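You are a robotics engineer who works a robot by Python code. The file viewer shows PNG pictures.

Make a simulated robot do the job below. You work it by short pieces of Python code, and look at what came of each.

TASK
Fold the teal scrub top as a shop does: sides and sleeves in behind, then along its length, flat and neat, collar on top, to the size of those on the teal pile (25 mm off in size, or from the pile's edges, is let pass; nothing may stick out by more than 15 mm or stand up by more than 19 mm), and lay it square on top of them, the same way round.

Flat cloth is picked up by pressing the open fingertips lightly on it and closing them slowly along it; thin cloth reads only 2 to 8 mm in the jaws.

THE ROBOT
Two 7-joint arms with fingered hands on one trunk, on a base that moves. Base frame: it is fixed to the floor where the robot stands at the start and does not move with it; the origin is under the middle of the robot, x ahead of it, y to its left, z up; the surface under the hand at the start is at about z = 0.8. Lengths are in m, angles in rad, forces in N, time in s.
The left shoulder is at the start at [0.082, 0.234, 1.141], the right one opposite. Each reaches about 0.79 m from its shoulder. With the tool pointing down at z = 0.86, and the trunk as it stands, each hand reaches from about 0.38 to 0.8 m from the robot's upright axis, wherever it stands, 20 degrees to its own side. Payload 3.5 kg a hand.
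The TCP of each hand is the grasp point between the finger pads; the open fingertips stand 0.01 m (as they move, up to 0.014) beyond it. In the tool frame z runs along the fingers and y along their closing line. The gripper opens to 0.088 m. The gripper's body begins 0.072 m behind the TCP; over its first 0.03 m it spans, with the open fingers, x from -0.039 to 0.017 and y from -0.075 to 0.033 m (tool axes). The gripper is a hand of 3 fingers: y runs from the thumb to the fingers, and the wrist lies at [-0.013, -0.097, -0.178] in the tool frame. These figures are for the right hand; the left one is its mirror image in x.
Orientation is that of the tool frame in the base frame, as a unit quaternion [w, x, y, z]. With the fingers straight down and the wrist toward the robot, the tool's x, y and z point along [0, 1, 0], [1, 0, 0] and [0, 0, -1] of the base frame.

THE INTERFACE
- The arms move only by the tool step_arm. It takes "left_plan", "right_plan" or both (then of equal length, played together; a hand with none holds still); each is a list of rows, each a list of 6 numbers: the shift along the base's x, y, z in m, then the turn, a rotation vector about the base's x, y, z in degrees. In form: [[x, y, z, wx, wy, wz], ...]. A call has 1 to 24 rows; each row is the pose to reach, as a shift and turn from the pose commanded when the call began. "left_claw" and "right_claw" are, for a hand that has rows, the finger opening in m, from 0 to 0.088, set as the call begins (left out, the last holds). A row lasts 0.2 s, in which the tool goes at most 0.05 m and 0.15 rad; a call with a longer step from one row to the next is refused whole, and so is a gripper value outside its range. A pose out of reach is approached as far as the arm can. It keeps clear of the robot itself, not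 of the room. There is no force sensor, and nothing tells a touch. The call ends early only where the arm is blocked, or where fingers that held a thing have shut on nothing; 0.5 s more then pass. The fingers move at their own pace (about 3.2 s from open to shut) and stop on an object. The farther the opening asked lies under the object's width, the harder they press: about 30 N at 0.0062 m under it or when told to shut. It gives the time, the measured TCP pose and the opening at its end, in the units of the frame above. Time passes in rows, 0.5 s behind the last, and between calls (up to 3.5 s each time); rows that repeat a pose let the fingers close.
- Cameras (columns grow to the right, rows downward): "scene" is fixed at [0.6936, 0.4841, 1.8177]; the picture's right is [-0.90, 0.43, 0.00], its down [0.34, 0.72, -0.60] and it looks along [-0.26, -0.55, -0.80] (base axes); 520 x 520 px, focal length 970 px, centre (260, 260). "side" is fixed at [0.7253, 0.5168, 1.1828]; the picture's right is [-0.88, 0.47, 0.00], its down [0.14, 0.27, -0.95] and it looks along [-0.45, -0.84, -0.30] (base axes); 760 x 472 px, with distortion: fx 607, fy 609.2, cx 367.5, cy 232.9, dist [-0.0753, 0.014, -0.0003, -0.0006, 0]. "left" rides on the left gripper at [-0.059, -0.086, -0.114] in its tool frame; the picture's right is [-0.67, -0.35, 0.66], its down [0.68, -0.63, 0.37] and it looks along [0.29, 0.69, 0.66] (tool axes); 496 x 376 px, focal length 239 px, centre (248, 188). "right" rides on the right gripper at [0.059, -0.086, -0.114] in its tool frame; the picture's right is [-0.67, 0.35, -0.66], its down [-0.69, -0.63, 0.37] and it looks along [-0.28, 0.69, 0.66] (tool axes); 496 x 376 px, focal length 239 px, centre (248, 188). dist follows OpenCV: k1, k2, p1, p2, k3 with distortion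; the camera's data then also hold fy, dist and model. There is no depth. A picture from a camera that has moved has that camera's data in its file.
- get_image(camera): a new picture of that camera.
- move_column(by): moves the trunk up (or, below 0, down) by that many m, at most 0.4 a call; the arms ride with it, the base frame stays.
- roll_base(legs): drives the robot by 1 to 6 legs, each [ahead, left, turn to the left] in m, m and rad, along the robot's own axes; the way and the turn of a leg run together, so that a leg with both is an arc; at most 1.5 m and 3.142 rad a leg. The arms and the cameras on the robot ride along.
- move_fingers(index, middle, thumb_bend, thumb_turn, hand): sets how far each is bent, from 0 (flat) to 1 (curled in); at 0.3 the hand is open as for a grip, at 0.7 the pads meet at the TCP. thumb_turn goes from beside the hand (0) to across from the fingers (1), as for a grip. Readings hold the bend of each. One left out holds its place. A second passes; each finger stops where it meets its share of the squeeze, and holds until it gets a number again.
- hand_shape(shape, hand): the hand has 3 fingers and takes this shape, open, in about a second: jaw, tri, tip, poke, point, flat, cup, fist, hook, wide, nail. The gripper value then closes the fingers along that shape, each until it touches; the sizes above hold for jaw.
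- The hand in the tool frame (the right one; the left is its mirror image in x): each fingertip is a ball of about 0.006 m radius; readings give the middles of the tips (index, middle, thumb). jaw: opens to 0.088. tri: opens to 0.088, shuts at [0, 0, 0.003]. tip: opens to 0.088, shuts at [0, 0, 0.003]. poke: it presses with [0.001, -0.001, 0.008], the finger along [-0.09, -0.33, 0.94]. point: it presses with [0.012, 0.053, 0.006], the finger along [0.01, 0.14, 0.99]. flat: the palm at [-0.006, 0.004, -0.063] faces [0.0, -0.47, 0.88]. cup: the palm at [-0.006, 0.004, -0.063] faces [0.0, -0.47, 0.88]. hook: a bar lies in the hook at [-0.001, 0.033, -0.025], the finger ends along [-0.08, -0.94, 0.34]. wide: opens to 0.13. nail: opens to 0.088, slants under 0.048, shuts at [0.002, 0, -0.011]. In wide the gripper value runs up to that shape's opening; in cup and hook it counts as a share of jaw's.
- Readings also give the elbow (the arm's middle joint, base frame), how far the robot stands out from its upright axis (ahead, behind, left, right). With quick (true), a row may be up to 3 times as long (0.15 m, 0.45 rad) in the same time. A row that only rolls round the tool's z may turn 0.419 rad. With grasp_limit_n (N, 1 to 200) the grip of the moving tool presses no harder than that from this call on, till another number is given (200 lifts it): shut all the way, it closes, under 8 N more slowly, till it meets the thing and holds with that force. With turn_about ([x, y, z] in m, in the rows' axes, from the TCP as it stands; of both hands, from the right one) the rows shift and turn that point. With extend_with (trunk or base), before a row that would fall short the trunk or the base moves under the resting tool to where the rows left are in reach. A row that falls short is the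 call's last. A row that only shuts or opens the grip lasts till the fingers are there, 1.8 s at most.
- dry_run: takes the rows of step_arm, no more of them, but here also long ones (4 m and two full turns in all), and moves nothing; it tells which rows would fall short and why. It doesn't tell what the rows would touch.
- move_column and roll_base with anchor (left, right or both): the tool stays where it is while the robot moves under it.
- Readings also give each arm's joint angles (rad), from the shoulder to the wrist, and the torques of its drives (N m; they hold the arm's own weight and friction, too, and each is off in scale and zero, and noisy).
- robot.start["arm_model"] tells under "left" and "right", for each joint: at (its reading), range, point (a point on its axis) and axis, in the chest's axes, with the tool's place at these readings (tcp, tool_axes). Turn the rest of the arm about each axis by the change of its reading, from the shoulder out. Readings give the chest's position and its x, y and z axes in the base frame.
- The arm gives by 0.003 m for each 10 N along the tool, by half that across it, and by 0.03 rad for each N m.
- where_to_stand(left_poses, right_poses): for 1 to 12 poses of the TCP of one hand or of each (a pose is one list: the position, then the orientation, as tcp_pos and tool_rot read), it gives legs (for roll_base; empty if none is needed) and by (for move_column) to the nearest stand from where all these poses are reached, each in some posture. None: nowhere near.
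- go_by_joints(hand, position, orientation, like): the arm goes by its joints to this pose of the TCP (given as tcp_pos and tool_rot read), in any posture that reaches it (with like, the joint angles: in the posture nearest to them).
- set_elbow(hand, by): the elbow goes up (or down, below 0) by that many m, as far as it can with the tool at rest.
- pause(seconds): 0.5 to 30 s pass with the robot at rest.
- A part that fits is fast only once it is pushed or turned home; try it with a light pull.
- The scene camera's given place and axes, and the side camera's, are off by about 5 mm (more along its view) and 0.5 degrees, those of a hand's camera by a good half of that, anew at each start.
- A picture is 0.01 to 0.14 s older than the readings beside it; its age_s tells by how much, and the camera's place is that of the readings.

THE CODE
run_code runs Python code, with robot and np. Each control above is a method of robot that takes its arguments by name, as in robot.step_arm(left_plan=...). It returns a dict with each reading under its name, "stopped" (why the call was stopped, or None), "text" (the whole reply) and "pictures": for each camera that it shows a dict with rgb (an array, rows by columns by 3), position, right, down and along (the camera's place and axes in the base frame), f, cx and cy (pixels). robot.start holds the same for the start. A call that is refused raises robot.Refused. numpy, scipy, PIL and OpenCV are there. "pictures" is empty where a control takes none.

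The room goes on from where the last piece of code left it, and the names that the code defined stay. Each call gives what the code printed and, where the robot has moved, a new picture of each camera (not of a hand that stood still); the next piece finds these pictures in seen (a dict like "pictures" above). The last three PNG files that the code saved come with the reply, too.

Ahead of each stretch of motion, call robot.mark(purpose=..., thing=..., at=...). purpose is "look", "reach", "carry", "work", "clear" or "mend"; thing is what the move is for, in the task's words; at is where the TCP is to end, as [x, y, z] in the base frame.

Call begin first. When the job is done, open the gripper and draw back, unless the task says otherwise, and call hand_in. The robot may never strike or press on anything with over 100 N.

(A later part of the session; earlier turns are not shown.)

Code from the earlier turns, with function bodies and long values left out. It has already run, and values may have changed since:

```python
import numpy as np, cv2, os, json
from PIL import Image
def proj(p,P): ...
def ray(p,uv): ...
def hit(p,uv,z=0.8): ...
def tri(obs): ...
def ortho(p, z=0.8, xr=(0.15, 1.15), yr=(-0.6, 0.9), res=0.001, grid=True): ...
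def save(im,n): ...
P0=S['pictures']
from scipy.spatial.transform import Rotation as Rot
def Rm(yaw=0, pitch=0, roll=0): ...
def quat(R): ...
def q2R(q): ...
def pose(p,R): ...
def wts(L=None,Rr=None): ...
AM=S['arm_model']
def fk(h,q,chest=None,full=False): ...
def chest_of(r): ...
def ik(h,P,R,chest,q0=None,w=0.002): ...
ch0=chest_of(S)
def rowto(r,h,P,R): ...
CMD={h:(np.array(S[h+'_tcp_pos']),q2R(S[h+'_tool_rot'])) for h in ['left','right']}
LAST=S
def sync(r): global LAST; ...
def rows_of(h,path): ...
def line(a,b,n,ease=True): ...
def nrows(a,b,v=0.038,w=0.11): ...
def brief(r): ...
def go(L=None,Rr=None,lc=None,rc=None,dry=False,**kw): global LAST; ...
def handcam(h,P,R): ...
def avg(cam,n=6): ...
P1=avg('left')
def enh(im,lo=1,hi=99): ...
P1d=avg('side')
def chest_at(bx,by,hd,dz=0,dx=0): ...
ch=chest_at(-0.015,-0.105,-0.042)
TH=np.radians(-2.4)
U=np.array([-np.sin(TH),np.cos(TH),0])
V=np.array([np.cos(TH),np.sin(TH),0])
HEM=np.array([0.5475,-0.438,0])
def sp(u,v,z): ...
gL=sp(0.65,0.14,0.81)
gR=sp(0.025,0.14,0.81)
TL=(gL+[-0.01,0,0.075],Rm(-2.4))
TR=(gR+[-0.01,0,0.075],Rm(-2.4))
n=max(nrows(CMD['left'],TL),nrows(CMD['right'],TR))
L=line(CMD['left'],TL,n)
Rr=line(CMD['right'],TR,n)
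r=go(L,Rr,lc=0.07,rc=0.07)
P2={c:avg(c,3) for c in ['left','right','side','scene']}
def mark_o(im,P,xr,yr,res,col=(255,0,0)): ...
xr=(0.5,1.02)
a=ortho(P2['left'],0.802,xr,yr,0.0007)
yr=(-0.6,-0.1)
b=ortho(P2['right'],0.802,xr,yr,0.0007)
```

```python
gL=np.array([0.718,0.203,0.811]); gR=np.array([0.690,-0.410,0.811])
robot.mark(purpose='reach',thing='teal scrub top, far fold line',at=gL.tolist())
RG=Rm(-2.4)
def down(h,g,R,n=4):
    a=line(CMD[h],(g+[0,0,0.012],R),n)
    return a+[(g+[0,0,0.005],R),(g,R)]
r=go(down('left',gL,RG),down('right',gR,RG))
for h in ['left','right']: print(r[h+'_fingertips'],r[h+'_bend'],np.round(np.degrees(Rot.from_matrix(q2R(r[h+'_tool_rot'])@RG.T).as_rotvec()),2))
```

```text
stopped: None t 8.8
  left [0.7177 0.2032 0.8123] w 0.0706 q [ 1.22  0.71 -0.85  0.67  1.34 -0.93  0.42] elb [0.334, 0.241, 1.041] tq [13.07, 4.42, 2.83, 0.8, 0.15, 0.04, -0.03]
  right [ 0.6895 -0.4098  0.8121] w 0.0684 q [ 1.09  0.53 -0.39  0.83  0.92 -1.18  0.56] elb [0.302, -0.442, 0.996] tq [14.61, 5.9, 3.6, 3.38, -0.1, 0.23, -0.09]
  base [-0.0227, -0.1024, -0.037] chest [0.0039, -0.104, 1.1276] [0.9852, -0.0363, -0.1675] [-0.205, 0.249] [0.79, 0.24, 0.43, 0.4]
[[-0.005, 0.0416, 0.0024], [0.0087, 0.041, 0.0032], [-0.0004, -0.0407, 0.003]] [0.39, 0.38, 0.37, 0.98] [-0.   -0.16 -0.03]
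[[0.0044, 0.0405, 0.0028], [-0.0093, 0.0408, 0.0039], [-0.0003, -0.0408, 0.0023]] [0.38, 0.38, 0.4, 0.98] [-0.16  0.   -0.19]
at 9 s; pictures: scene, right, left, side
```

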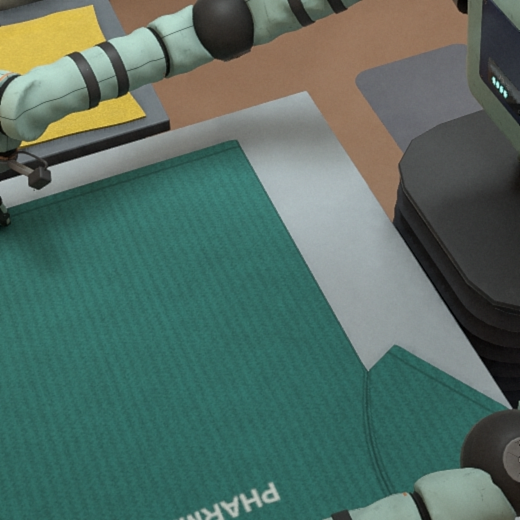

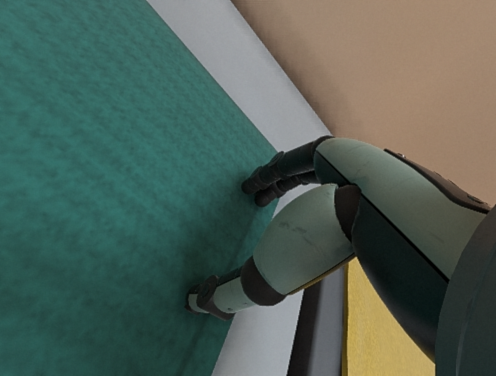

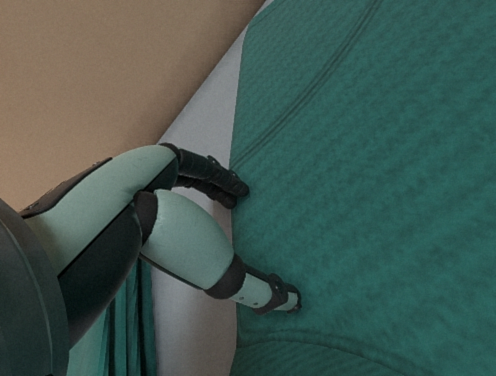

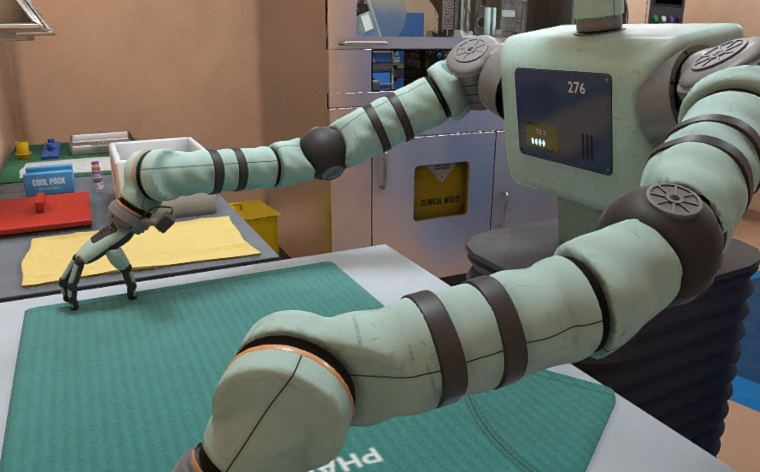

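```python
P3={c:seen[c] for c in seen}
def tips(r):
    for h in ['left','right']: print(h,r[h+'_fingertips'],r[h+'_bend'],np.round(np.degrees(Rot.from_matrix(q2R(r[h+'_tool_rot'])@CMD[h][1].T).as_rotvec()),2),np.round(np.array(r[h+'_tcp_pos'])-CMD[h][0],4))
gL[2]=gR[2]=0.808
r=go([(gL.copy(),RG)],[(gR.copy(),RG)]);tips(r)
```

```text
stopped: None t 9.4
  left [0.7178 0.2031 0.8117] w 0.0667 q [ 1.22  0.71 -0.85  0.66  1.34 -0.92  0.41] elb [0.335, 0.239, 1.04] tq [10.53, 3.76, 1.82, 0.68, 0.12, -0.14, -0.02]
  right [ 0.6891 -0.4097  0.811 ] w 0.0684 q [ 1.09  0.53 -0.39  0.82  0.92 -1.16  0.55] elb [0.302, -0.442, 0.996] tq [12.76, 6.04, 3.12, 2.38, -0.05, -0.12, -0.12]
  base [-0.0227, -0.1024, -0.037] chest [0.0027, -0.1039, 1.1277] [0.9854, -0.0363, -0.1664] [-0.205, 0.249] [0.79, 0.24, 0.43, 0.4]
left [[-0.005, 0.0416, 0.0024], [0.0087, 0.041, 0.0032], [-0.0007, -0.0419, 0.0021]] [0.39, 0.38, 0.39, 0.98] [ 0.07 -0.41 -0.19] [-0.0002  0.0001  0.0037]
right [[0.0044, 0.0405, 0.0028], [-0.0093, 0.0408, 0.0039], [-0.0003, -0.0408, 0.0023]] [0.38, 0.38, 0.4, 0.98] [-0.24 -0.08 -0.11] [-0.0009  0.0003  0.003 ]
at 9 s; pictures: scene, left, side
```

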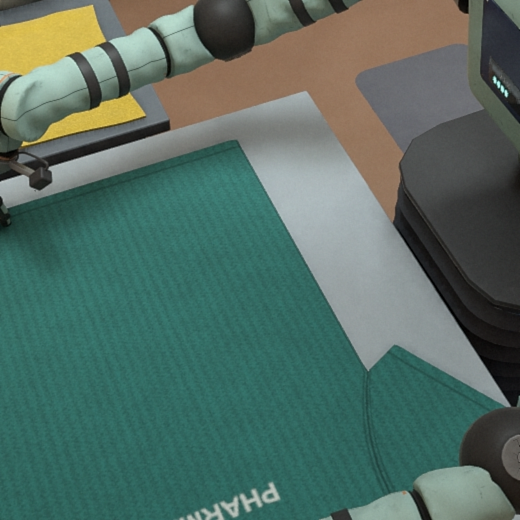

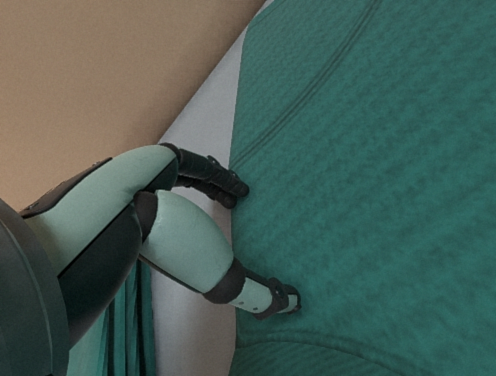

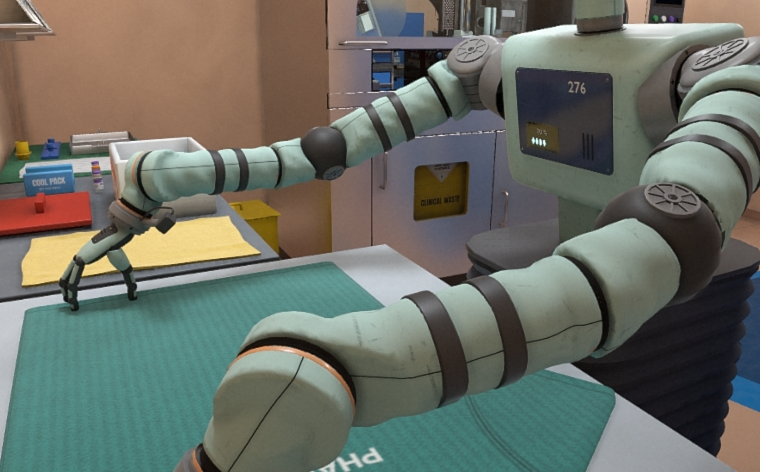

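```python
robot.mark(purpose='work',thing='teal scrub top, pinch the far fold line',at=gL.tolist())
gL[2]=gR[2]=0.809
r=go([(gL.copy(),RG)]*8,[(gR.copy(),RG)]*8,lc=0.0,rc=0.0);tips(r)
```

```text
stopped: None t 11.5
  left [0.7176 0.2026 0.8124] w 0.0293 q [ 1.22  0.71 -0.85  0.66  1.35 -0.92  0.41] elb [0.335, 0.239, 1.04] tq [11.22, 3.97, 1.89, 0.36, 0.12, -0.21, -0.06]
  right [ 0.6887 -0.4095  0.8117] w 0.0242 q [ 1.09  0.53 -0.39  0.82  0.92 -1.17  0.56] elb [0.302, -0.442, 0.996] tq [12.85, 5.81, 3.04, 2.69, -0.12, -0.09, -0.08]
  base [-0.0227, -0.1024, -0.037] chest [0.0027, -0.104, 1.1276] [0.9854, -0.0363, -0.1665] [-0.205, 0.249] [0.77, 0.24, 0.43, 0.4]
left [[-0.005, 0.0181, 0.0029], [0.0095, 0.017, 0.003], [0.0, -0.0227, 0.0017]] [0.59, 0.6, 0.54, 1.0] [-0.   -0.16 -0.03] [-0.0004 -0.0004  0.0034]
right [[0.0049, 0.0167, 0.0042], [-0.0085, 0.0156, 0.0034], [-0.0005, -0.021, 0.0023]] [0.61, 0.6, 0.57, 1.0] [-0.16  0.   -0.19] [-0.0013  0.0005  0.0027]
at 12 s; pictures: scene, right, left, side
```

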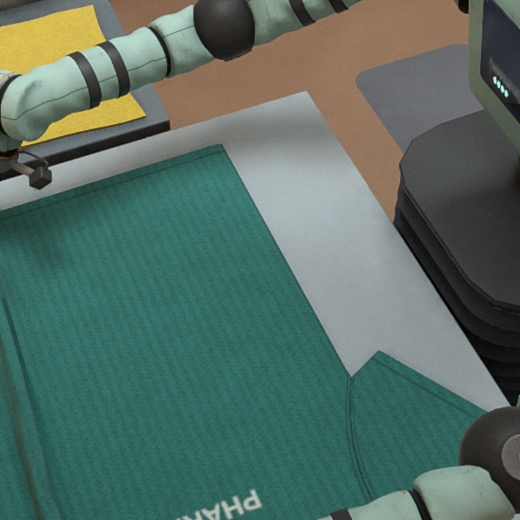

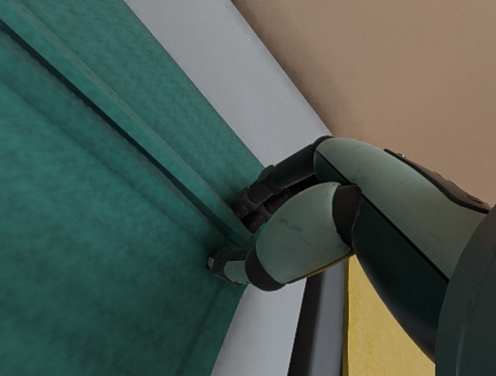

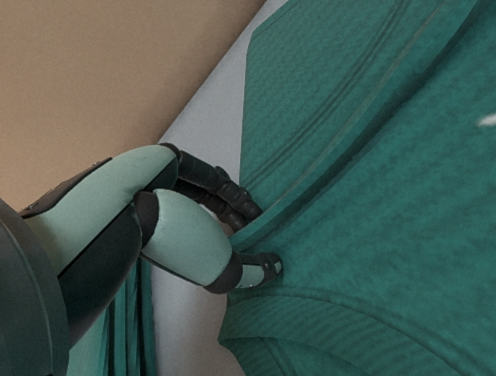

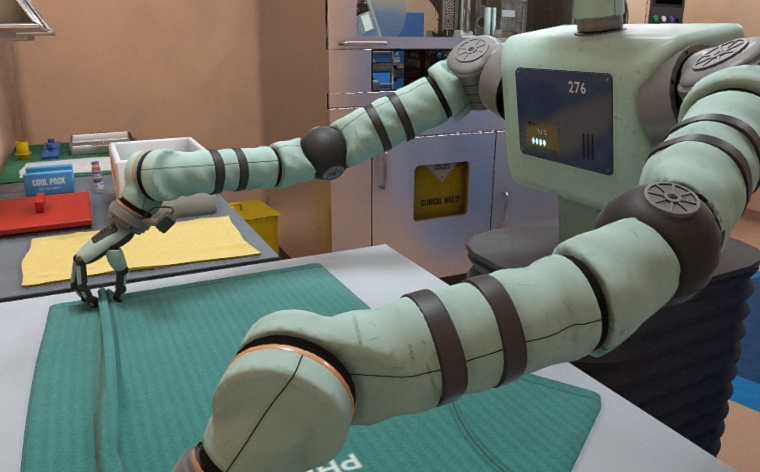

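```python
r=go([(gL.copy(),RG)]*3,[(gR.copy(),RG)]*3);tips(r)
```

```text
stopped: None t 14.3
  left [0.7172 0.2025 0.8132] w 0.0 q [ 1.22  0.71 -0.85  0.66  1.35 -0.93  0.41] elb [0.335, 0.239, 1.041] tq [10.6, 4.05, 1.8, 0.55, 0.1, -0.08, -0.02]
  right [ 0.6884 -0.4097  0.8119] w 0.0 q [ 1.09  0.53 -0.39  0.82  0.92 -1.17  0.56] elb [0.302, -0.441, 0.996] tq [12.79, 5.74, 3.03, 2.99, -0.1, 0.04, -0.07]
  base [-0.0227, -0.1024, -0.037] chest [0.0022, -0.1042, 1.1276] [0.9854, -0.0363, -0.1661] [-0.205, 0.249] [0.76, 0.24, 0.43, 0.4]
left [[-0.0046, 0.0011, 0.0036], [0.0088, 0.0018, 0.0035], [0.0, -0.012, 0.0034]] [0.7, 0.71, 0.68, 1.0] [ 0.08 -0.08 -0.19] [-0.0008 -0.0005  0.0042]
right [[0.0047, 0.0031, 0.004], [-0.0086, 0.0021, 0.0036], [0.0012, -0.0108, 0.0029]] [0.7, 0.71, 0.67, 1.0] [-0.16  0.   -0.19] [-0.0016  0.0003  0.0029]
at 14 s; pictures: scene, right, left, side
```

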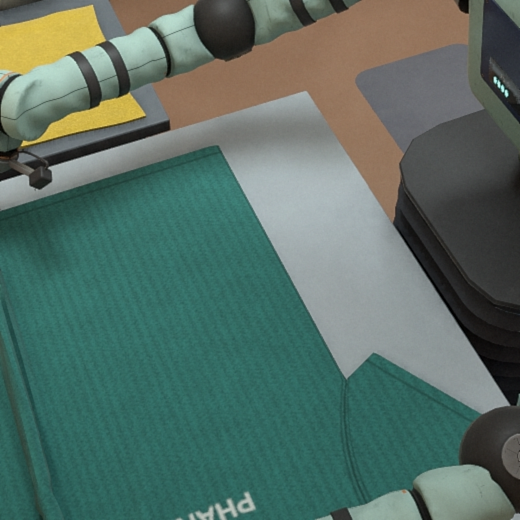

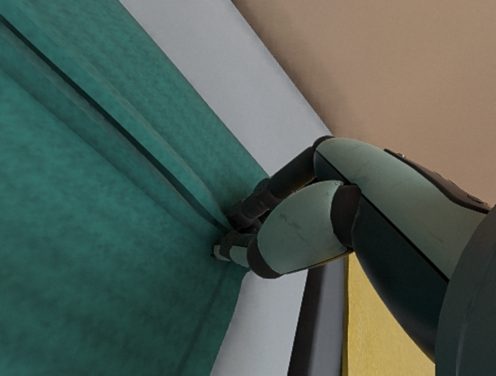

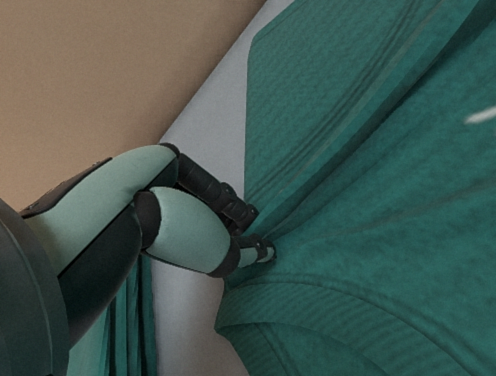

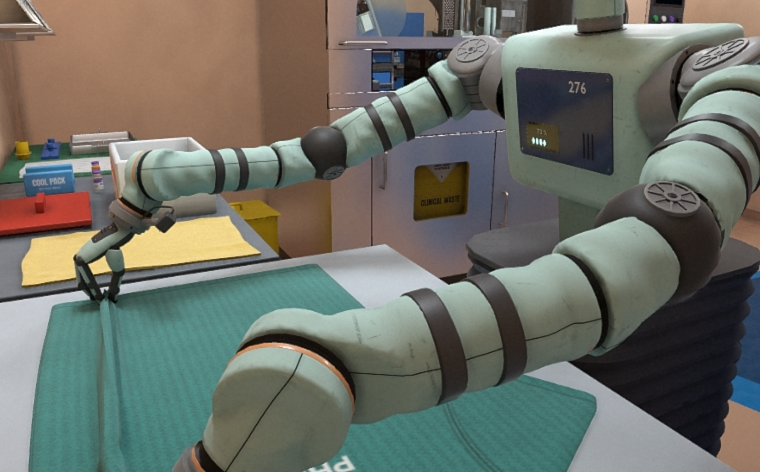

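```python
MID=(gL+gR)/2; D=(gL-gR); D[2]=0; SEP=np.linalg.norm(D); print(SEP)
def pair(xm,z,pitch,sep=None,ym=None,yaw=-2.4):
    sep=SEP+0.003 if sep is None else sep
    c=np.array([xm,MID[1] if ym is None else ym,z]); u=np.array([-np.sin(np.radians(yaw)),np.cos(np.radians(yaw)),0])
    return (c+u*sep/2,Rm(yaw,pitch)),(c-u*sep/2,Rm(yaw,pitch))
def run_pairs(pp,**kw): return go([a for a,b in pp],[b for a,b in pp],**kw)
robot.mark(purpose='work',thing='teal scrub top, lift by the fold line to turn it over',at=[0.71,0.205,1.02])
zs=[0.818,0.832,0.852,0.876,0.903,0.93,0.957,0.984,1.006,1.02]
pp=[pair(MID[0]-0.01*(z-0.81)/0.21,z,30*max(0,(z-0.83))/0.19) for z in zs]
r=run_pairs(pp);tips(r)
```

```text
0.6136391447748424
stopped: None t 16.9
  left [0.7056 0.2042 1.0206] w 0.0 q [ 1.11  1.14 -0.71  1.49  0.92 -0.88  1.  ] elb [0.273, 0.348, 1.086] tq [11.66, 5.96, 6.52, 0.81, -0.23, 0.17, 0.02]
  right [ 0.6802 -0.4107  1.0217] w 0.0 q [ 0.96  0.73 -0.23  1.55  0.75 -1.25  0.83] elb [0.266, -0.506, 0.994] tq [13.14, 8.01, 5.43, 2.96, -0.32, 0.26, -0.09]
  base [-0.0227, -0.1024, -0.037] chest [0.0043, -0.1037, 1.1269] [0.985, -0.0363, -0.1686] [-0.205, 0.249] [0.74, 0.24, 0.53, 0.47]
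left [[-0.0047, 0.0035, 0.0037], [0.0096, 0.0022, 0.0048], [-0.0001, -0.011, 0.0027]] [0.69, 0.7, 0.68, 1.0] [-0.03  0.08 -0.29] [-0.0013 -0.0003  0.0006]
right [[0.0047, 0.0031, 0.004], [-0.0099, 0.0018, 0.0035], [0.0012, -0.0108, 0.0029]] [0.69, 0.71, 0.68, 1.0] [ 0.1  -0.1  -0.17] [-0.0009  0.0008  0.0017]
at 17 s; pictures: scene, right, left, side
```

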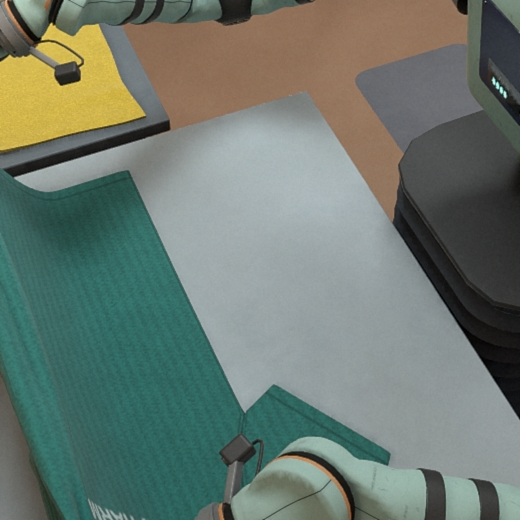

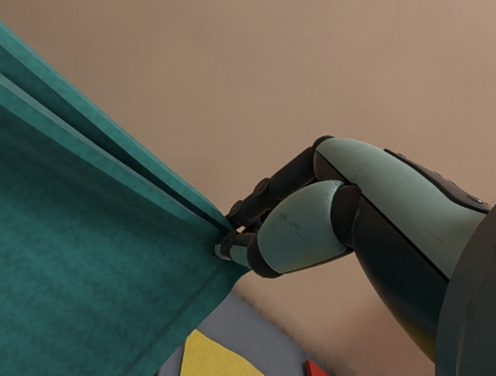

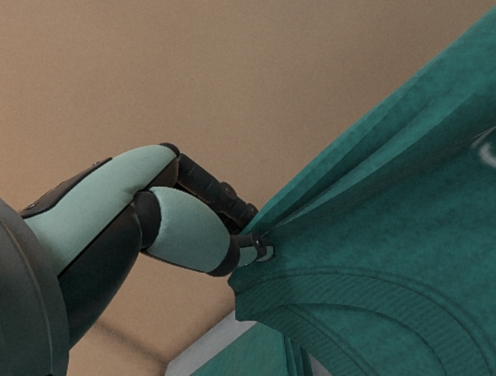

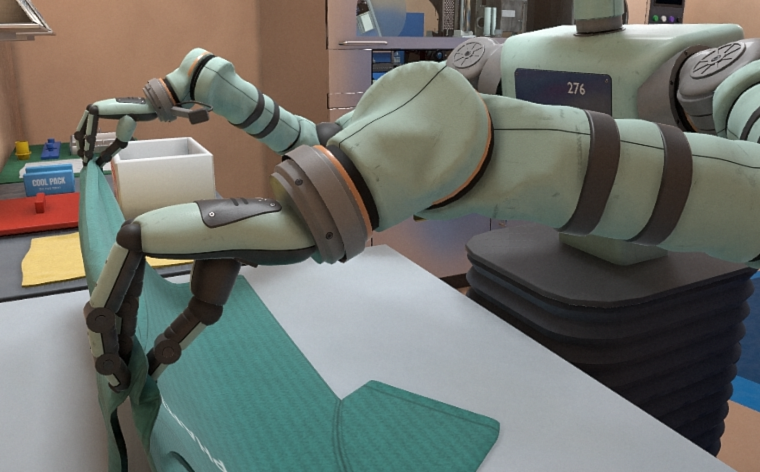

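```python
p=seen['right']
for y in [-0.2,-0.4,-0.6,-0.8,-1.0]:
    print(y,[np.round(proj(p,(x,y,z))[0]).tolist() for x,z in [(0.94,1.2),(0.8,1.2),(0.7,1.2),(0.94,1.35)]])
Image.fromarray(seen['side']['rgb'][60:472,0:400]).resize((1000,1030),Image.BICUBIC).save('c1.png')
robot.mark(purpose='work',thing='teal scrub top, lift by the fold line to turn it over',at=[0.71,0.205,1.15])
r=robot.move_column(by=0.13); sync(r); brief(r)
```

```text
-0.2 [[223.0, -90.0], [214.0, -238.0], [186.0, -727.0], [327.0, -219.0]]
-0.4 [[320.0, 55.0], [371.0, 36.0], [472.0, -0.0], [413.0, -32.0]]
-0.6 [[386.0, 153.0], [456.0, 184.0], [563.0, 231.0], [469.0, 90.0]]
-0.8 [[434.0, 225.0], [509.0, 276.0], [607.0, 344.0], [508.0, 177.0]]
-1.0 [[471.0, 279.0], [545.0, 340.0], [634.0, 412.0], [538.0, 241.0]]
stopped: None t 19.7
  left [0.7067 0.2047 1.1489] w 0.0 q [ 0.99  0.86 -0.49  1.24  0.88 -0.9   0.71] elb [0.263, 0.303, 1.185] tq [13.9, 5.97, 5.37, 2.51, -0.05, 0.19, 0.02]
  right [ 0.6812 -0.4104  1.1495] w 0.0 q [ 0.92  0.56 -0.17  1.32  0.66 -1.14  0.64] elb [0.25, -0.467, 1.132] tq [14.39, 7.25, 4.8, 4.18, -0.24, 0.25, -0.01]
  base [-0.0228, -0.1024, -0.037] chest [-0.0335, -0.1022, 1.2602] [0.9984, -0.0368, -0.0431] [-0.335, 0.119] [0.74, 0.24, 0.49, 0.42]
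at 20 s; pictures: scene, right, left, side, c1.png
```

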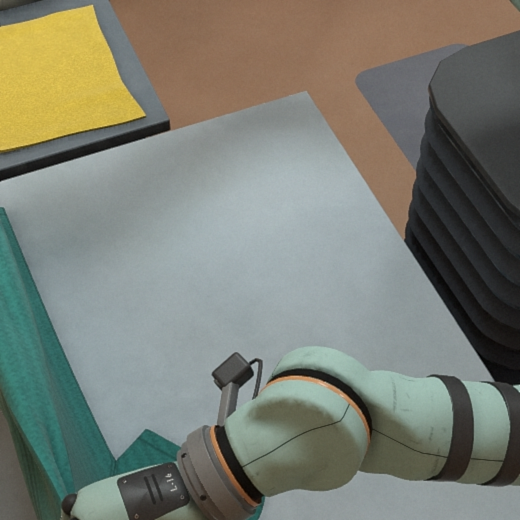

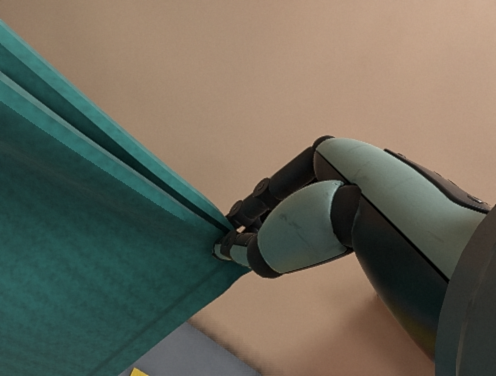

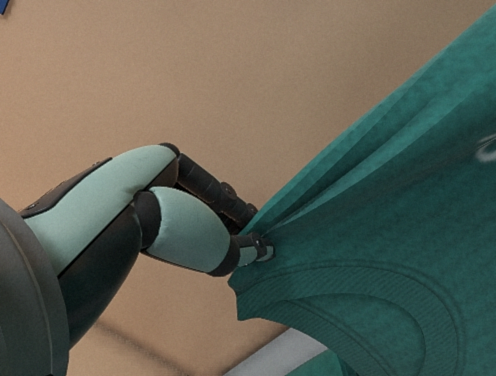

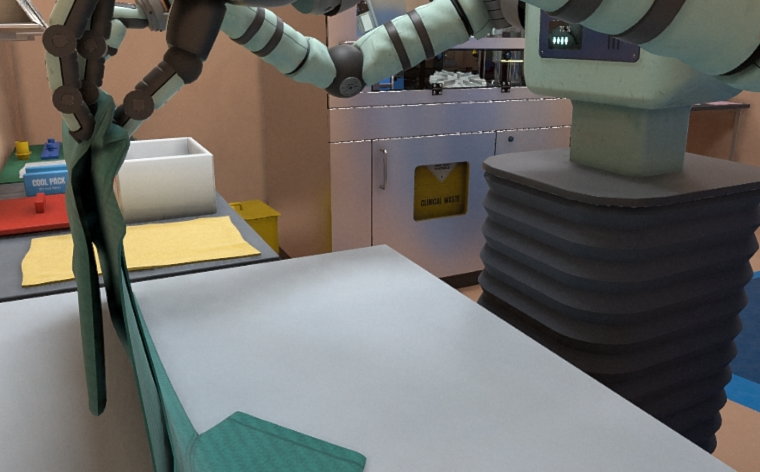

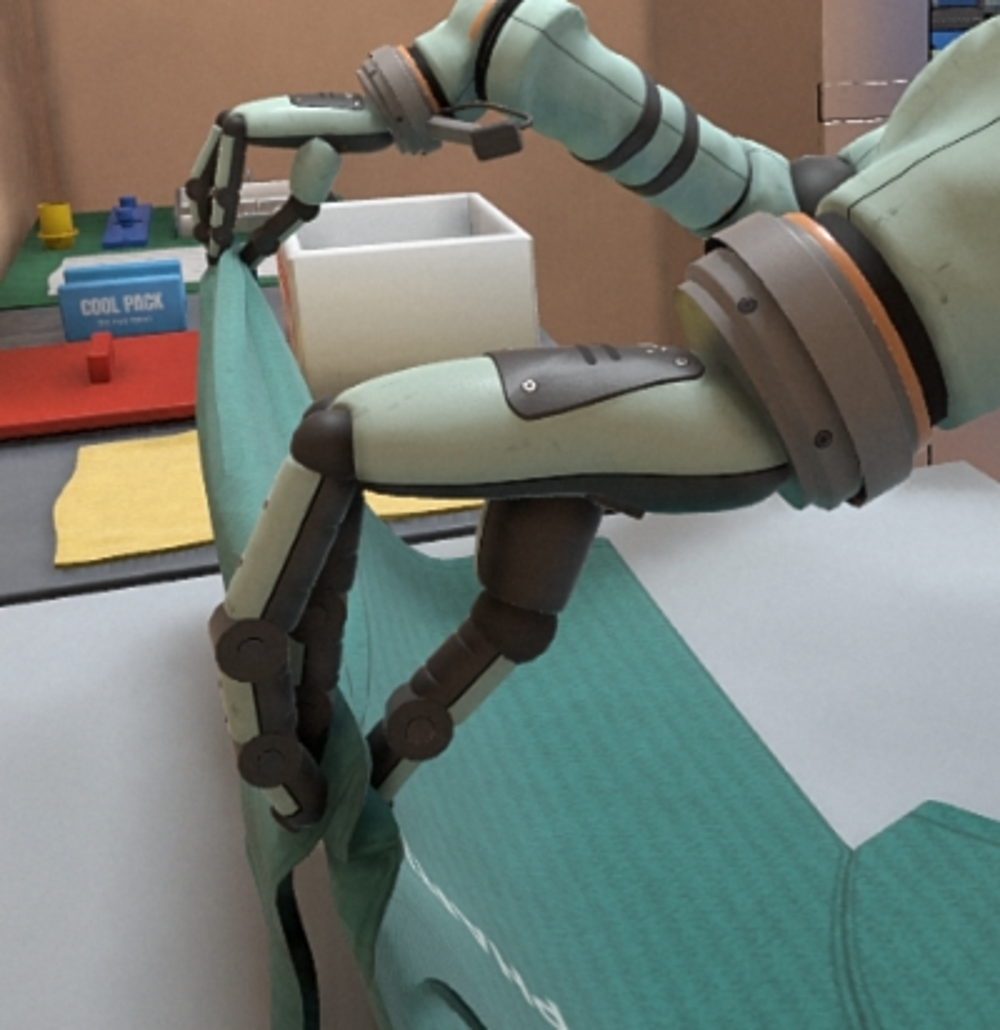

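```python
robot.mark(purpose='work',thing='teal scrub top, lift by the fold line to turn it over',at=[0.79,0.205,1.33])
A=pair(0.694,1.15,30);B=pair(0.778,1.33,62)
L=line(A[0],B[0],9);Rr=line(A[1],B[1],9)
d=go(L,Rr,dry=True)
if 'every row' in d['text']:
    r=go(L,Rr);tips(r)
```

```text
every row is in reach
left fingertips at the last pose, as now bent (base frame): [[0.795, 0.2, 1.333], [0.796, 0.214, 1.332], [0.787, 0.205, 1.321]]
right fingertips at the last pose, as now bent (base frame): [[0.769, -0.407, 1.333], [0.768, -0.422, 1.332], [0.761, -0.411, 1.321]]
stopped: None t 23.9
  left [0.7902 0.2049 1.3322] w 0.0 q [ 1.3   0.73 -0.44  0.79  0.52 -0.27  0.5 ] elb [0.31, 0.244, 1.248] tq [15.22, 5.47, 3.64, 3.3, 0.05, 0.27, 0.01]
  right [ 0.7651 -0.4117  1.3314] w 0.0 q [ 1.24  0.53 -0.16  0.91  0.27 -0.44  0.5 ] elb [0.295, -0.432, 1.215] tq [15.67, 6.85, 3.69, 4.58, -0.19, 0.33, -0.04]
  base [-0.0227, -0.1024, -0.037] chest [-0.0329, -0.1024, 1.2603] [0.9984, -0.0368, -0.0435] [-0.335, 0.119] [0.81, 0.24, 0.43, 0.38]
left [[-0.0047, 0.0035, 0.0037], [0.0095, 0.0033, 0.0052], [0.0001, -0.0099, 0.0028]] [0.69, 0.7, 0.68, 1.0] [ 0.24  0.19 -0.2 ] [-0.0007  0.0004  0.0022]
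right [[0.0052, 0.0051, 0.0032], [-0.009, 0.0037, 0.0034], [0.0007, -0.0102, 0.0032]] [0.68, 0.71, 0.68, 1.0] [-0.19  0.02  0.2 ] [ 0.     -0.0002  0.0014]
at 24 s; pictures: scene, right, left, side
```

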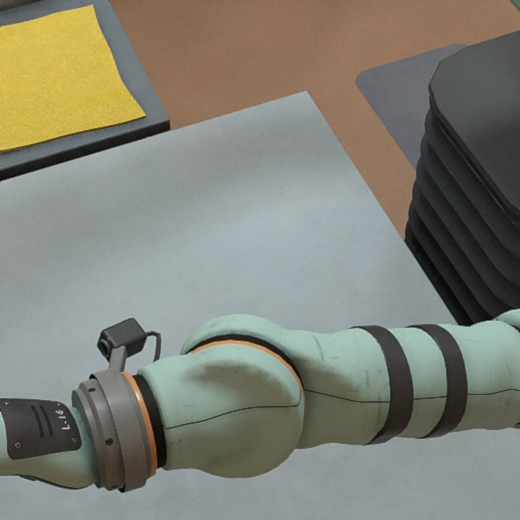

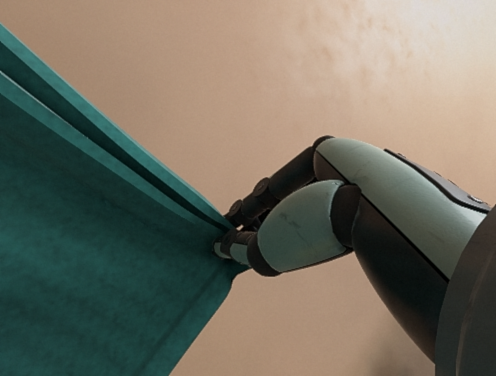

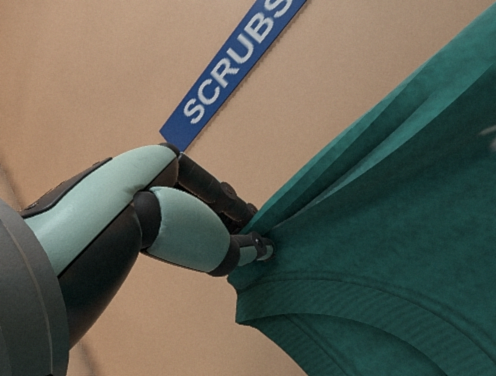

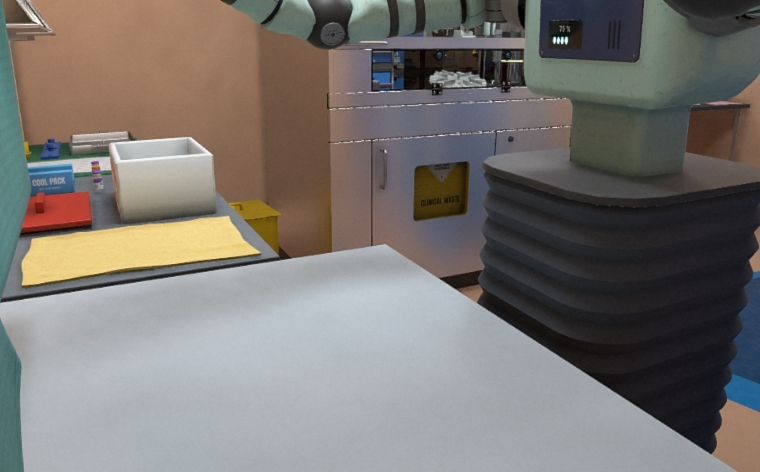

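```python
from scipy.interpolate import PchipInterpolator
def resample(W,n,ease=0.5,cols=2):
    W=np.array(W,float); s=np.r_[0,np.cumsum(np.linalg.norm(np.diff(W[:,:cols],axis=0),axis=1))]
    f=PchipInterpolator(s,W); t=np.arange(1,n+1)/n; t=(1-ease)*t+ease*(3*t*t-2*t**3)
    return f(t*s[-1])
W=[(0.778,1.33,62),(0.755,1.30,60),(0.655,1.20,55),(0.50,1.04,46),(0.36,0.895,40),(0.305,0.843,40),(0.27,0.828,40)]
pp=[pair(*w) for w in resample(W,24)]
robot.mark(purpose='work',thing='teal scrub top, lay it face down with the first side folded in',at=pp[-1][0][0].tolist())
d=run_pairs(pp,dry=True)
if 'every row' in d['text']:
    r=run_pairs(pp);tips(r)
```

```text
every row is in reach
left fingertips at the last pose, as now bent (base frame): [[0.286, 0.2, 0.829], [0.288, 0.213, 0.829], [0.276, 0.205, 0.822]]
right fingertips at the last pose, as now bent (base frame): [[0.262, -0.406, 0.83], [0.26, -0.421, 0.829], [0.25, -0.411, 0.821]]
!! left off target [ 0.1906 -0.0022  0.1765]
clock: 28.5
left_tcp_pos: [0.4735, 0.2023, 1.0045]
left_tool_rot: [0.271, 0.667, 0.642, 0.263]
left_width: 0.0
left_shape: jaw
left_bend: [0.69, 0.7, 0.68, 1.0]
left_fingertips: [[-0.0047, 0.0035, 0.0037], [0.0095, 0.0033, 0.0052], [0.0, -0.0106, 0.0033]]
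left_joint angles: [-0.087, 0.602, -0.061, 2.094, 0.112, -0.614, 0.798]
left_joint torques: [2.28, 4.71, 3.98, 4.44, 0.02, 0.15, 0.01]
left_elbow: [0.009, 0.306, 1.01]
right_tcp_pos: [0.4474, -0.4122, 1.0013]
right_tool_rot: [0.271, 0.668, 0.642, 0.262]
right_width: 0.0
right_shape: jaw
right_bend: [0.68, 0.71, 0.68, 1.0]
right_fingertips: [[
!! right off target [ 0.1903 -0.0007  0.1733]
clock: 28.5
left_tcp_pos: [0.4735, 0.2023, 1.0045]
left_tool_rot: [0.271, 0.667, 0.642, 0.263]
left_width: 0.0
left_shape: jaw
left_bend: [0.69, 0.7, 0.68, 1.0]
left_fingertips: [[-0.0047, 0.0035, 0.0037], [0.0095, 0.0033, 0.0052], [0.0, -0.0106, 0.0033]]
left_joint angles: [-0.087, 0.602, -0.061, 2.094, 0.112, -0.614, 0.798]
left_joint torques: [2.28, 4.71, 3.98, 4.44, 0.02, 0.15, 0.01]
left_elbow: [0.009, 0.306, 1.01]
right_tcp_pos: [0.4474, -0.4122, 1.0013]
right_tool_rot: [0.271, 0.668, 0.642, 0.262]
right_width: 0.0
right_shape: jaw
right_bend: [0.68, 0.71, 0.68, 1.0]
right_fingertips: [[
stopped: stopped in row 17 (left hand): the arm was blocked; the commanded pose is now the measured one t 28.5
  left [0.4735 0.2023 1.0045] w 0.0 q [-0.09  0.6  -0.06  2.09  0.11 -0.61  0.8 ] elb [0.009, 0.306, 1.01] tq [2.28, 4.71, 3.98, 4.44, 0.02, 0.15, 0.01]
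  right [ 0.4474 -0.4122  1.0013] w 0.0 q [-0.08  0.42 -0.06  2.13  0.13 -0.68  0.64] elb [-0.02, -0.467, 0.984] tq [3.5, 4.62, 3.88, 4.94, -0.17, 0.23, -0.03]
  base [-0.0227, -0.1025, -0.037] chest [-0.0356, -0.1034, 1.2605] [0.9985, -0.0367, -0.0413] [-0.336, 0.119] [0.5, 0.24, 0.48, 0.43]
left [[-0.0047, 0.0035, 0.0037], [0.0095, 0.0033, 0.0052], [0.0, -0.0106, 0.0033]] [0.69, 0.7, 0.68, 1.0] [0. 0. 0.] [0. 0. 0.]
right [[0.0052, 0.0051, 0.0032], [-0.0099, 0.0018, 0.0039], [0.0007, -0.0102, 0.0032]] [0.68, 0.71, 0.68, 1.0] [0. 0. 0.] [0. 0. 0.]
at 29 s; pictures: scene, right, left, side
```

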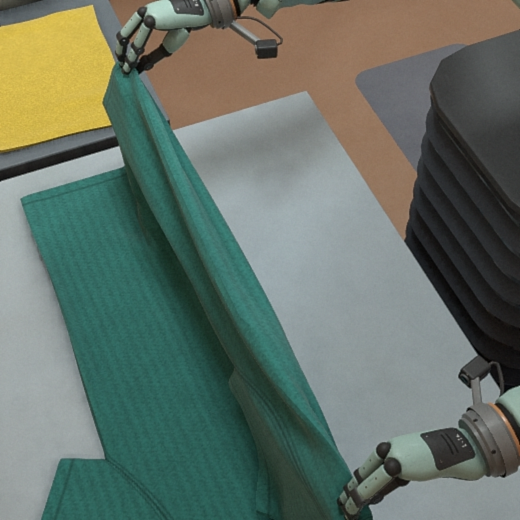

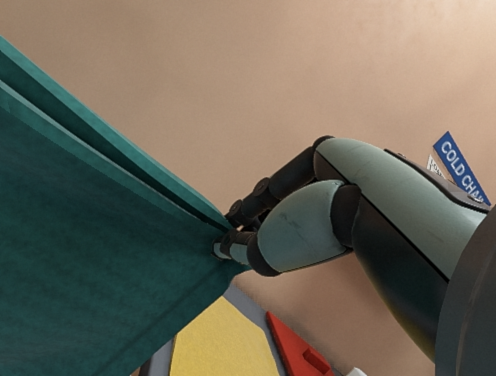

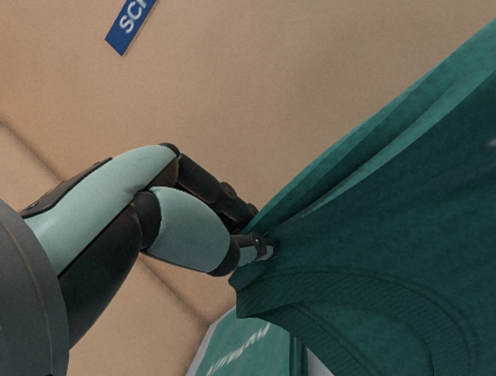

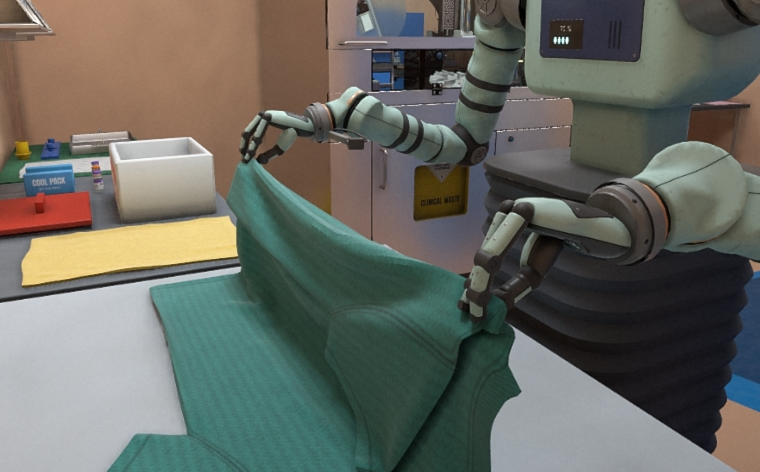

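```python
print(r['text'])
ch=chest_of(r)
q=np.array(r['left_joint angles'])
for w in resample(W,24)[13:]:
    (P,R),_=pair(*w); q2,e,ea=ik('left',P,R,ch,q); print(np.round(w,3),np.round(q2,2),np.round(np.abs(q2-q).max(),2),np.round(fk('left',q2,ch,True)[2][3],2)); q=q2
```

```text
clock: 28.5
left_tcp_pos: [0.4735, 0.2023, 1.0045]
left_tool_rot: [0.271, 0.667, 0.642, 0.263]
left_width: 0.0
left_shape: jaw
left_bend: [0.69, 0.7, 0.68, 1.0]
left_fingertips: [[-0.0047, 0.0035, 0.0037], [0.0095, 0.0033, 0.0052], [0.0, -0.0106, 0.0033]]
left_joint angles: [-0.087, 0.602, -0.061, 2.094, 0.112, -0.614, 0.798]
left_joint torques: [2.28, 4.71, 3.98, 4.44, 0.02, 0.15, 0.01]
left_elbow: [0.009, 0.306, 1.01]
right_tcp_pos: [0.4474, -0.4122, 1.0013]
right_tool_rot: [0.271, 0.668, 0.642, 0.262]
right_width: 0.0
right_shape: jaw
right_bend: [0.68, 0.71, 0.68, 1.0]
right_fingertips: [[0.0052, 0.0051, 0.0032], [-0.0099, 0.0018, 0.0039], [0.0007, -0.0102, 0.0032]]
right_joint angles: [-0.084, 0.424, -0.058, 2.133, 0.131, -0.675, 0.635]
right_joint torques: [3.5, 4.62, 3.88, 4.94, -0.17, 0.23, -0.03]
right_elbow: [-0.02, -0.467, 0.984]
left joints allow a turn about the tool's z of: [4.712, -0.873]
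right joints allow a turn about the tool's z of: [0.524, -1.222]
trunk travel left (down, up): [-0.336, 0.119]
robot x, y, heading: [-0.0227, -0.1025, -0.037]
stands out: [0.5, 0.24, 0.48, 0.43]
chest position: [-0.0356, -0.1034, 1.2605]
chest axes: [[0.9985, -0.0367, -0.0413], [0.0368, 0.9993, 0.0007], [0.0413, -0.0022, 0.9991]]
stopped in row 17 (left hand): the arm was blocked; the commanded pose is now the measured one
[ 0.479  1.018 44.86 ] [-0.02  0.63 -0.07  2.05  0.15 -0.63  0.8 ] 0.07 [0.03 0.31 1.01]
[ 0.453  0.991 43.417] [-0.11  0.6  -0.07  2.07  0.1  -0.58  0.79] 0.09 [0.   0.31 1.01]
[ 0.429  0.966 42.066] [-0.19  0.57 -0.07  2.08  0.05 -0.53  0.77] 0.09 [-0.03  0.3   1.01]
[ 0.405  0.941 40.972] [-0.27  0.54 -0.08  2.08 -0.01 -0.45  0.75] 0.08 [-0.05  0.29  1.01]
[ 0.383  0.918 40.259] [-0.35  0.5  -0.08  2.07 -0.07 -0.37  0.72] 0.08 [-0.07  0.28  1.01]
[ 0.361  0.896 40.   ] [-0.41  0.45 -0.07  2.04 -0.14 -0.27  0.69] 0.1 [-0.1   0.26  1.01]
[ 0.341  0.875 40.   ] [-0.47  0.4  -0.07  2.   -0.2  -0.16  0.65] 0.11 [-0.11  0.25  1.01]
[ 0.322  0.856 40.   ] [-0.51  0.35 -0.06  1.96 -0.25 -0.06  0.6 ] 0.1 [-0.13  0.24  1.01]
[ 0.304  0.842 40.   ] [-0.56  0.32 -0.05  1.93 -0.28  0.02  0.57] 0.08 [-0.14  0.23  1.01]
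[ 0.286  0.834 40.   ] [-0.6   0.3  -0.04  1.92 -0.31  0.09  0.53] 0.07 [-0.15  0.22  1.02]
[ 0.27   0.828 40.   ] [-0.64  0.28 -0.04  1.91 -0.32  0.14  0.51] 0.06 [-0.17  0.21  1.02]
at 29 s; pictures: none, as the robot has not moved
```

```python
robot.mark(purpose='mend',thing='teal scrub top, go on laying it down after the stop',at=[0.37,0.205,0.89])
r=robot.set_elbow(hand='left',by=0.10); brief(r); LAST=r
W=[(0.46,1.003,44),(0.41,0.948,38),(0.36,0.895,35)]
pp=[pair(*w) for w in resample(W,7,0.3)]
d=run_pairs(pp,dry=True)
if 'every row' in d['text']:
    r=run_pairs(pp);tips(r)
```

```text
stopped: None t 30.8
  left [0.473  0.2032 1.0042] w 0.0 q [ 0.06  1.1  -0.47  2.1  -0.3  -0.82  1.75] elb [0.055, 0.397, 1.112] tq [5.21, 6.21, 5.4, 3.01, -0.14, -0.16, -0.02]
  right [ 0.4464 -0.4115  1.0013] w 0.0 q [-0.08  0.43 -0.06  2.13  0.13 -0.68  0.64] elb [-0.02, -0.467, 0.984] tq [4.34, 4.71, 3.66, 5.3, -0.15, 0.26, -0.02]
  base [-0.0228, -0.1023, -0.037] chest [-0.0367, -0.1027, 1.2605] [0.9985, -0.0367, -0.0404] [-0.336, 0.119] [0.5, 0.24, 0.58, 0.43]
every row is in reach
left fingertips at the last pose, as now bent (base frame): [[0.379, 0.201, 0.894], [0.38, 0.215, 0.893], [0.367, 0.206, 0.886]]
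right fingertips at the last pose, as now bent (base frame): [[0.352, -0.405, 0.895], [0.35, -0.42, 0.893], [0.34, -0.41, 0.887]]
stopped: None t 33.9
  left [0.374  0.2066 0.8946] w 0.0 q [-0.23  1.01 -0.5   2.09 -0.58 -0.73  1.83] elb [-0.022, 0.385, 1.091] tq [1.93, 5.06, 3.92, 3.52, -0.14, -0.15, 0.0]
  right [ 0.3459 -0.4114  0.8952] w 0.0 q [-0.41  0.39 -0.1   2.12  0.02 -0.46  0.57] elb [-0.122, -0.446, 0.999] tq [0.62, 4.23, 3.33, 5.0, -0.14, 0.28, -0.06]
  base [-0.0228, -0.1024, -0.037] chest [-0.0383, -0.1019, 1.261] [0.9986, -0.0368, -0.0388] [-0.336, 0.119] [0.4, 0.25, 0.57, 0.41]
left [[-0.0047, 0.0035, 0.0037], [0.0095, 0.0033, 0.0052], [0.0, -0.0106, 0.0033]] [0.7, 0.7, 0.68, 1.0] [ 0.31 -0.08 -0.22] [ 0.0011  0.0021 -0.0004]
right [[0.0058, 0.0028, 0.004], [-0.0099, 0.0018, 0.0039], [0.0015, -0.0118, 0.0029]] [0.69, 0.71, 0.68, 1.0] [ 0.16 -0.23  0.24] [-0.0012  0.0001  0.0002]
at 34 s; pictures: scene, right, left, side
```

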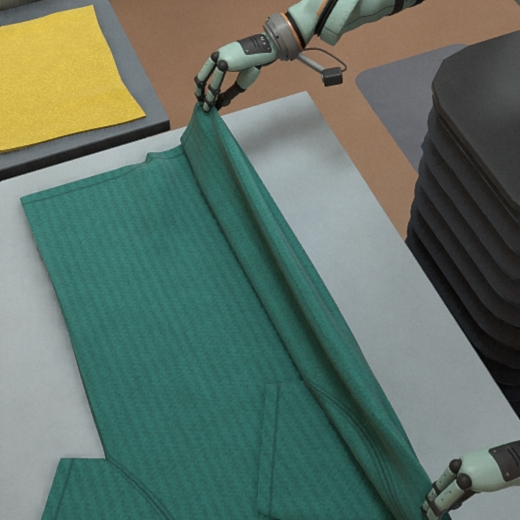

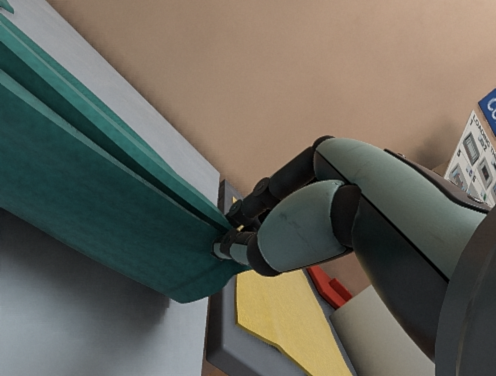

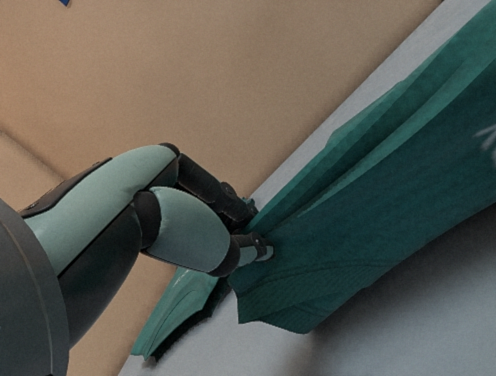

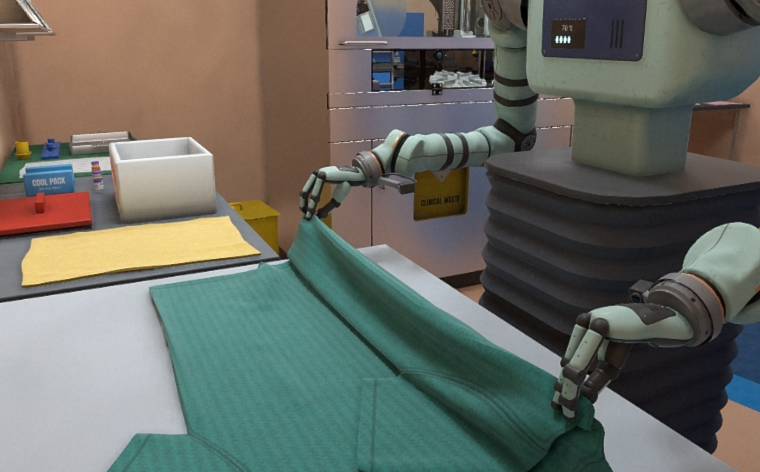

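```python
print(hit(seen['scene'],(21,198),0.803),hit(seen['side'],(150,287),0.803),hit(seen['scene'],(104,458),0.803))
def both(z=0.804,xr=(0.1,0.9),yr=(-0.55,0.35),res=0.0011,name='c1.png',src=None):
    src=src or seen
    save(np.hstack([ortho(src['scene'],z,xr,yr,res),ortho(src['side'],z,xr,yr,res)]),name)
both()
```

```text
[ 0.61223433 -0.45042451  0.803     ] [ 0.61415317 -0.44884148  0.803     ] [ 0.64301522 -0.0326492   0.803     ]
at 34 s; pictures: c1.png
```

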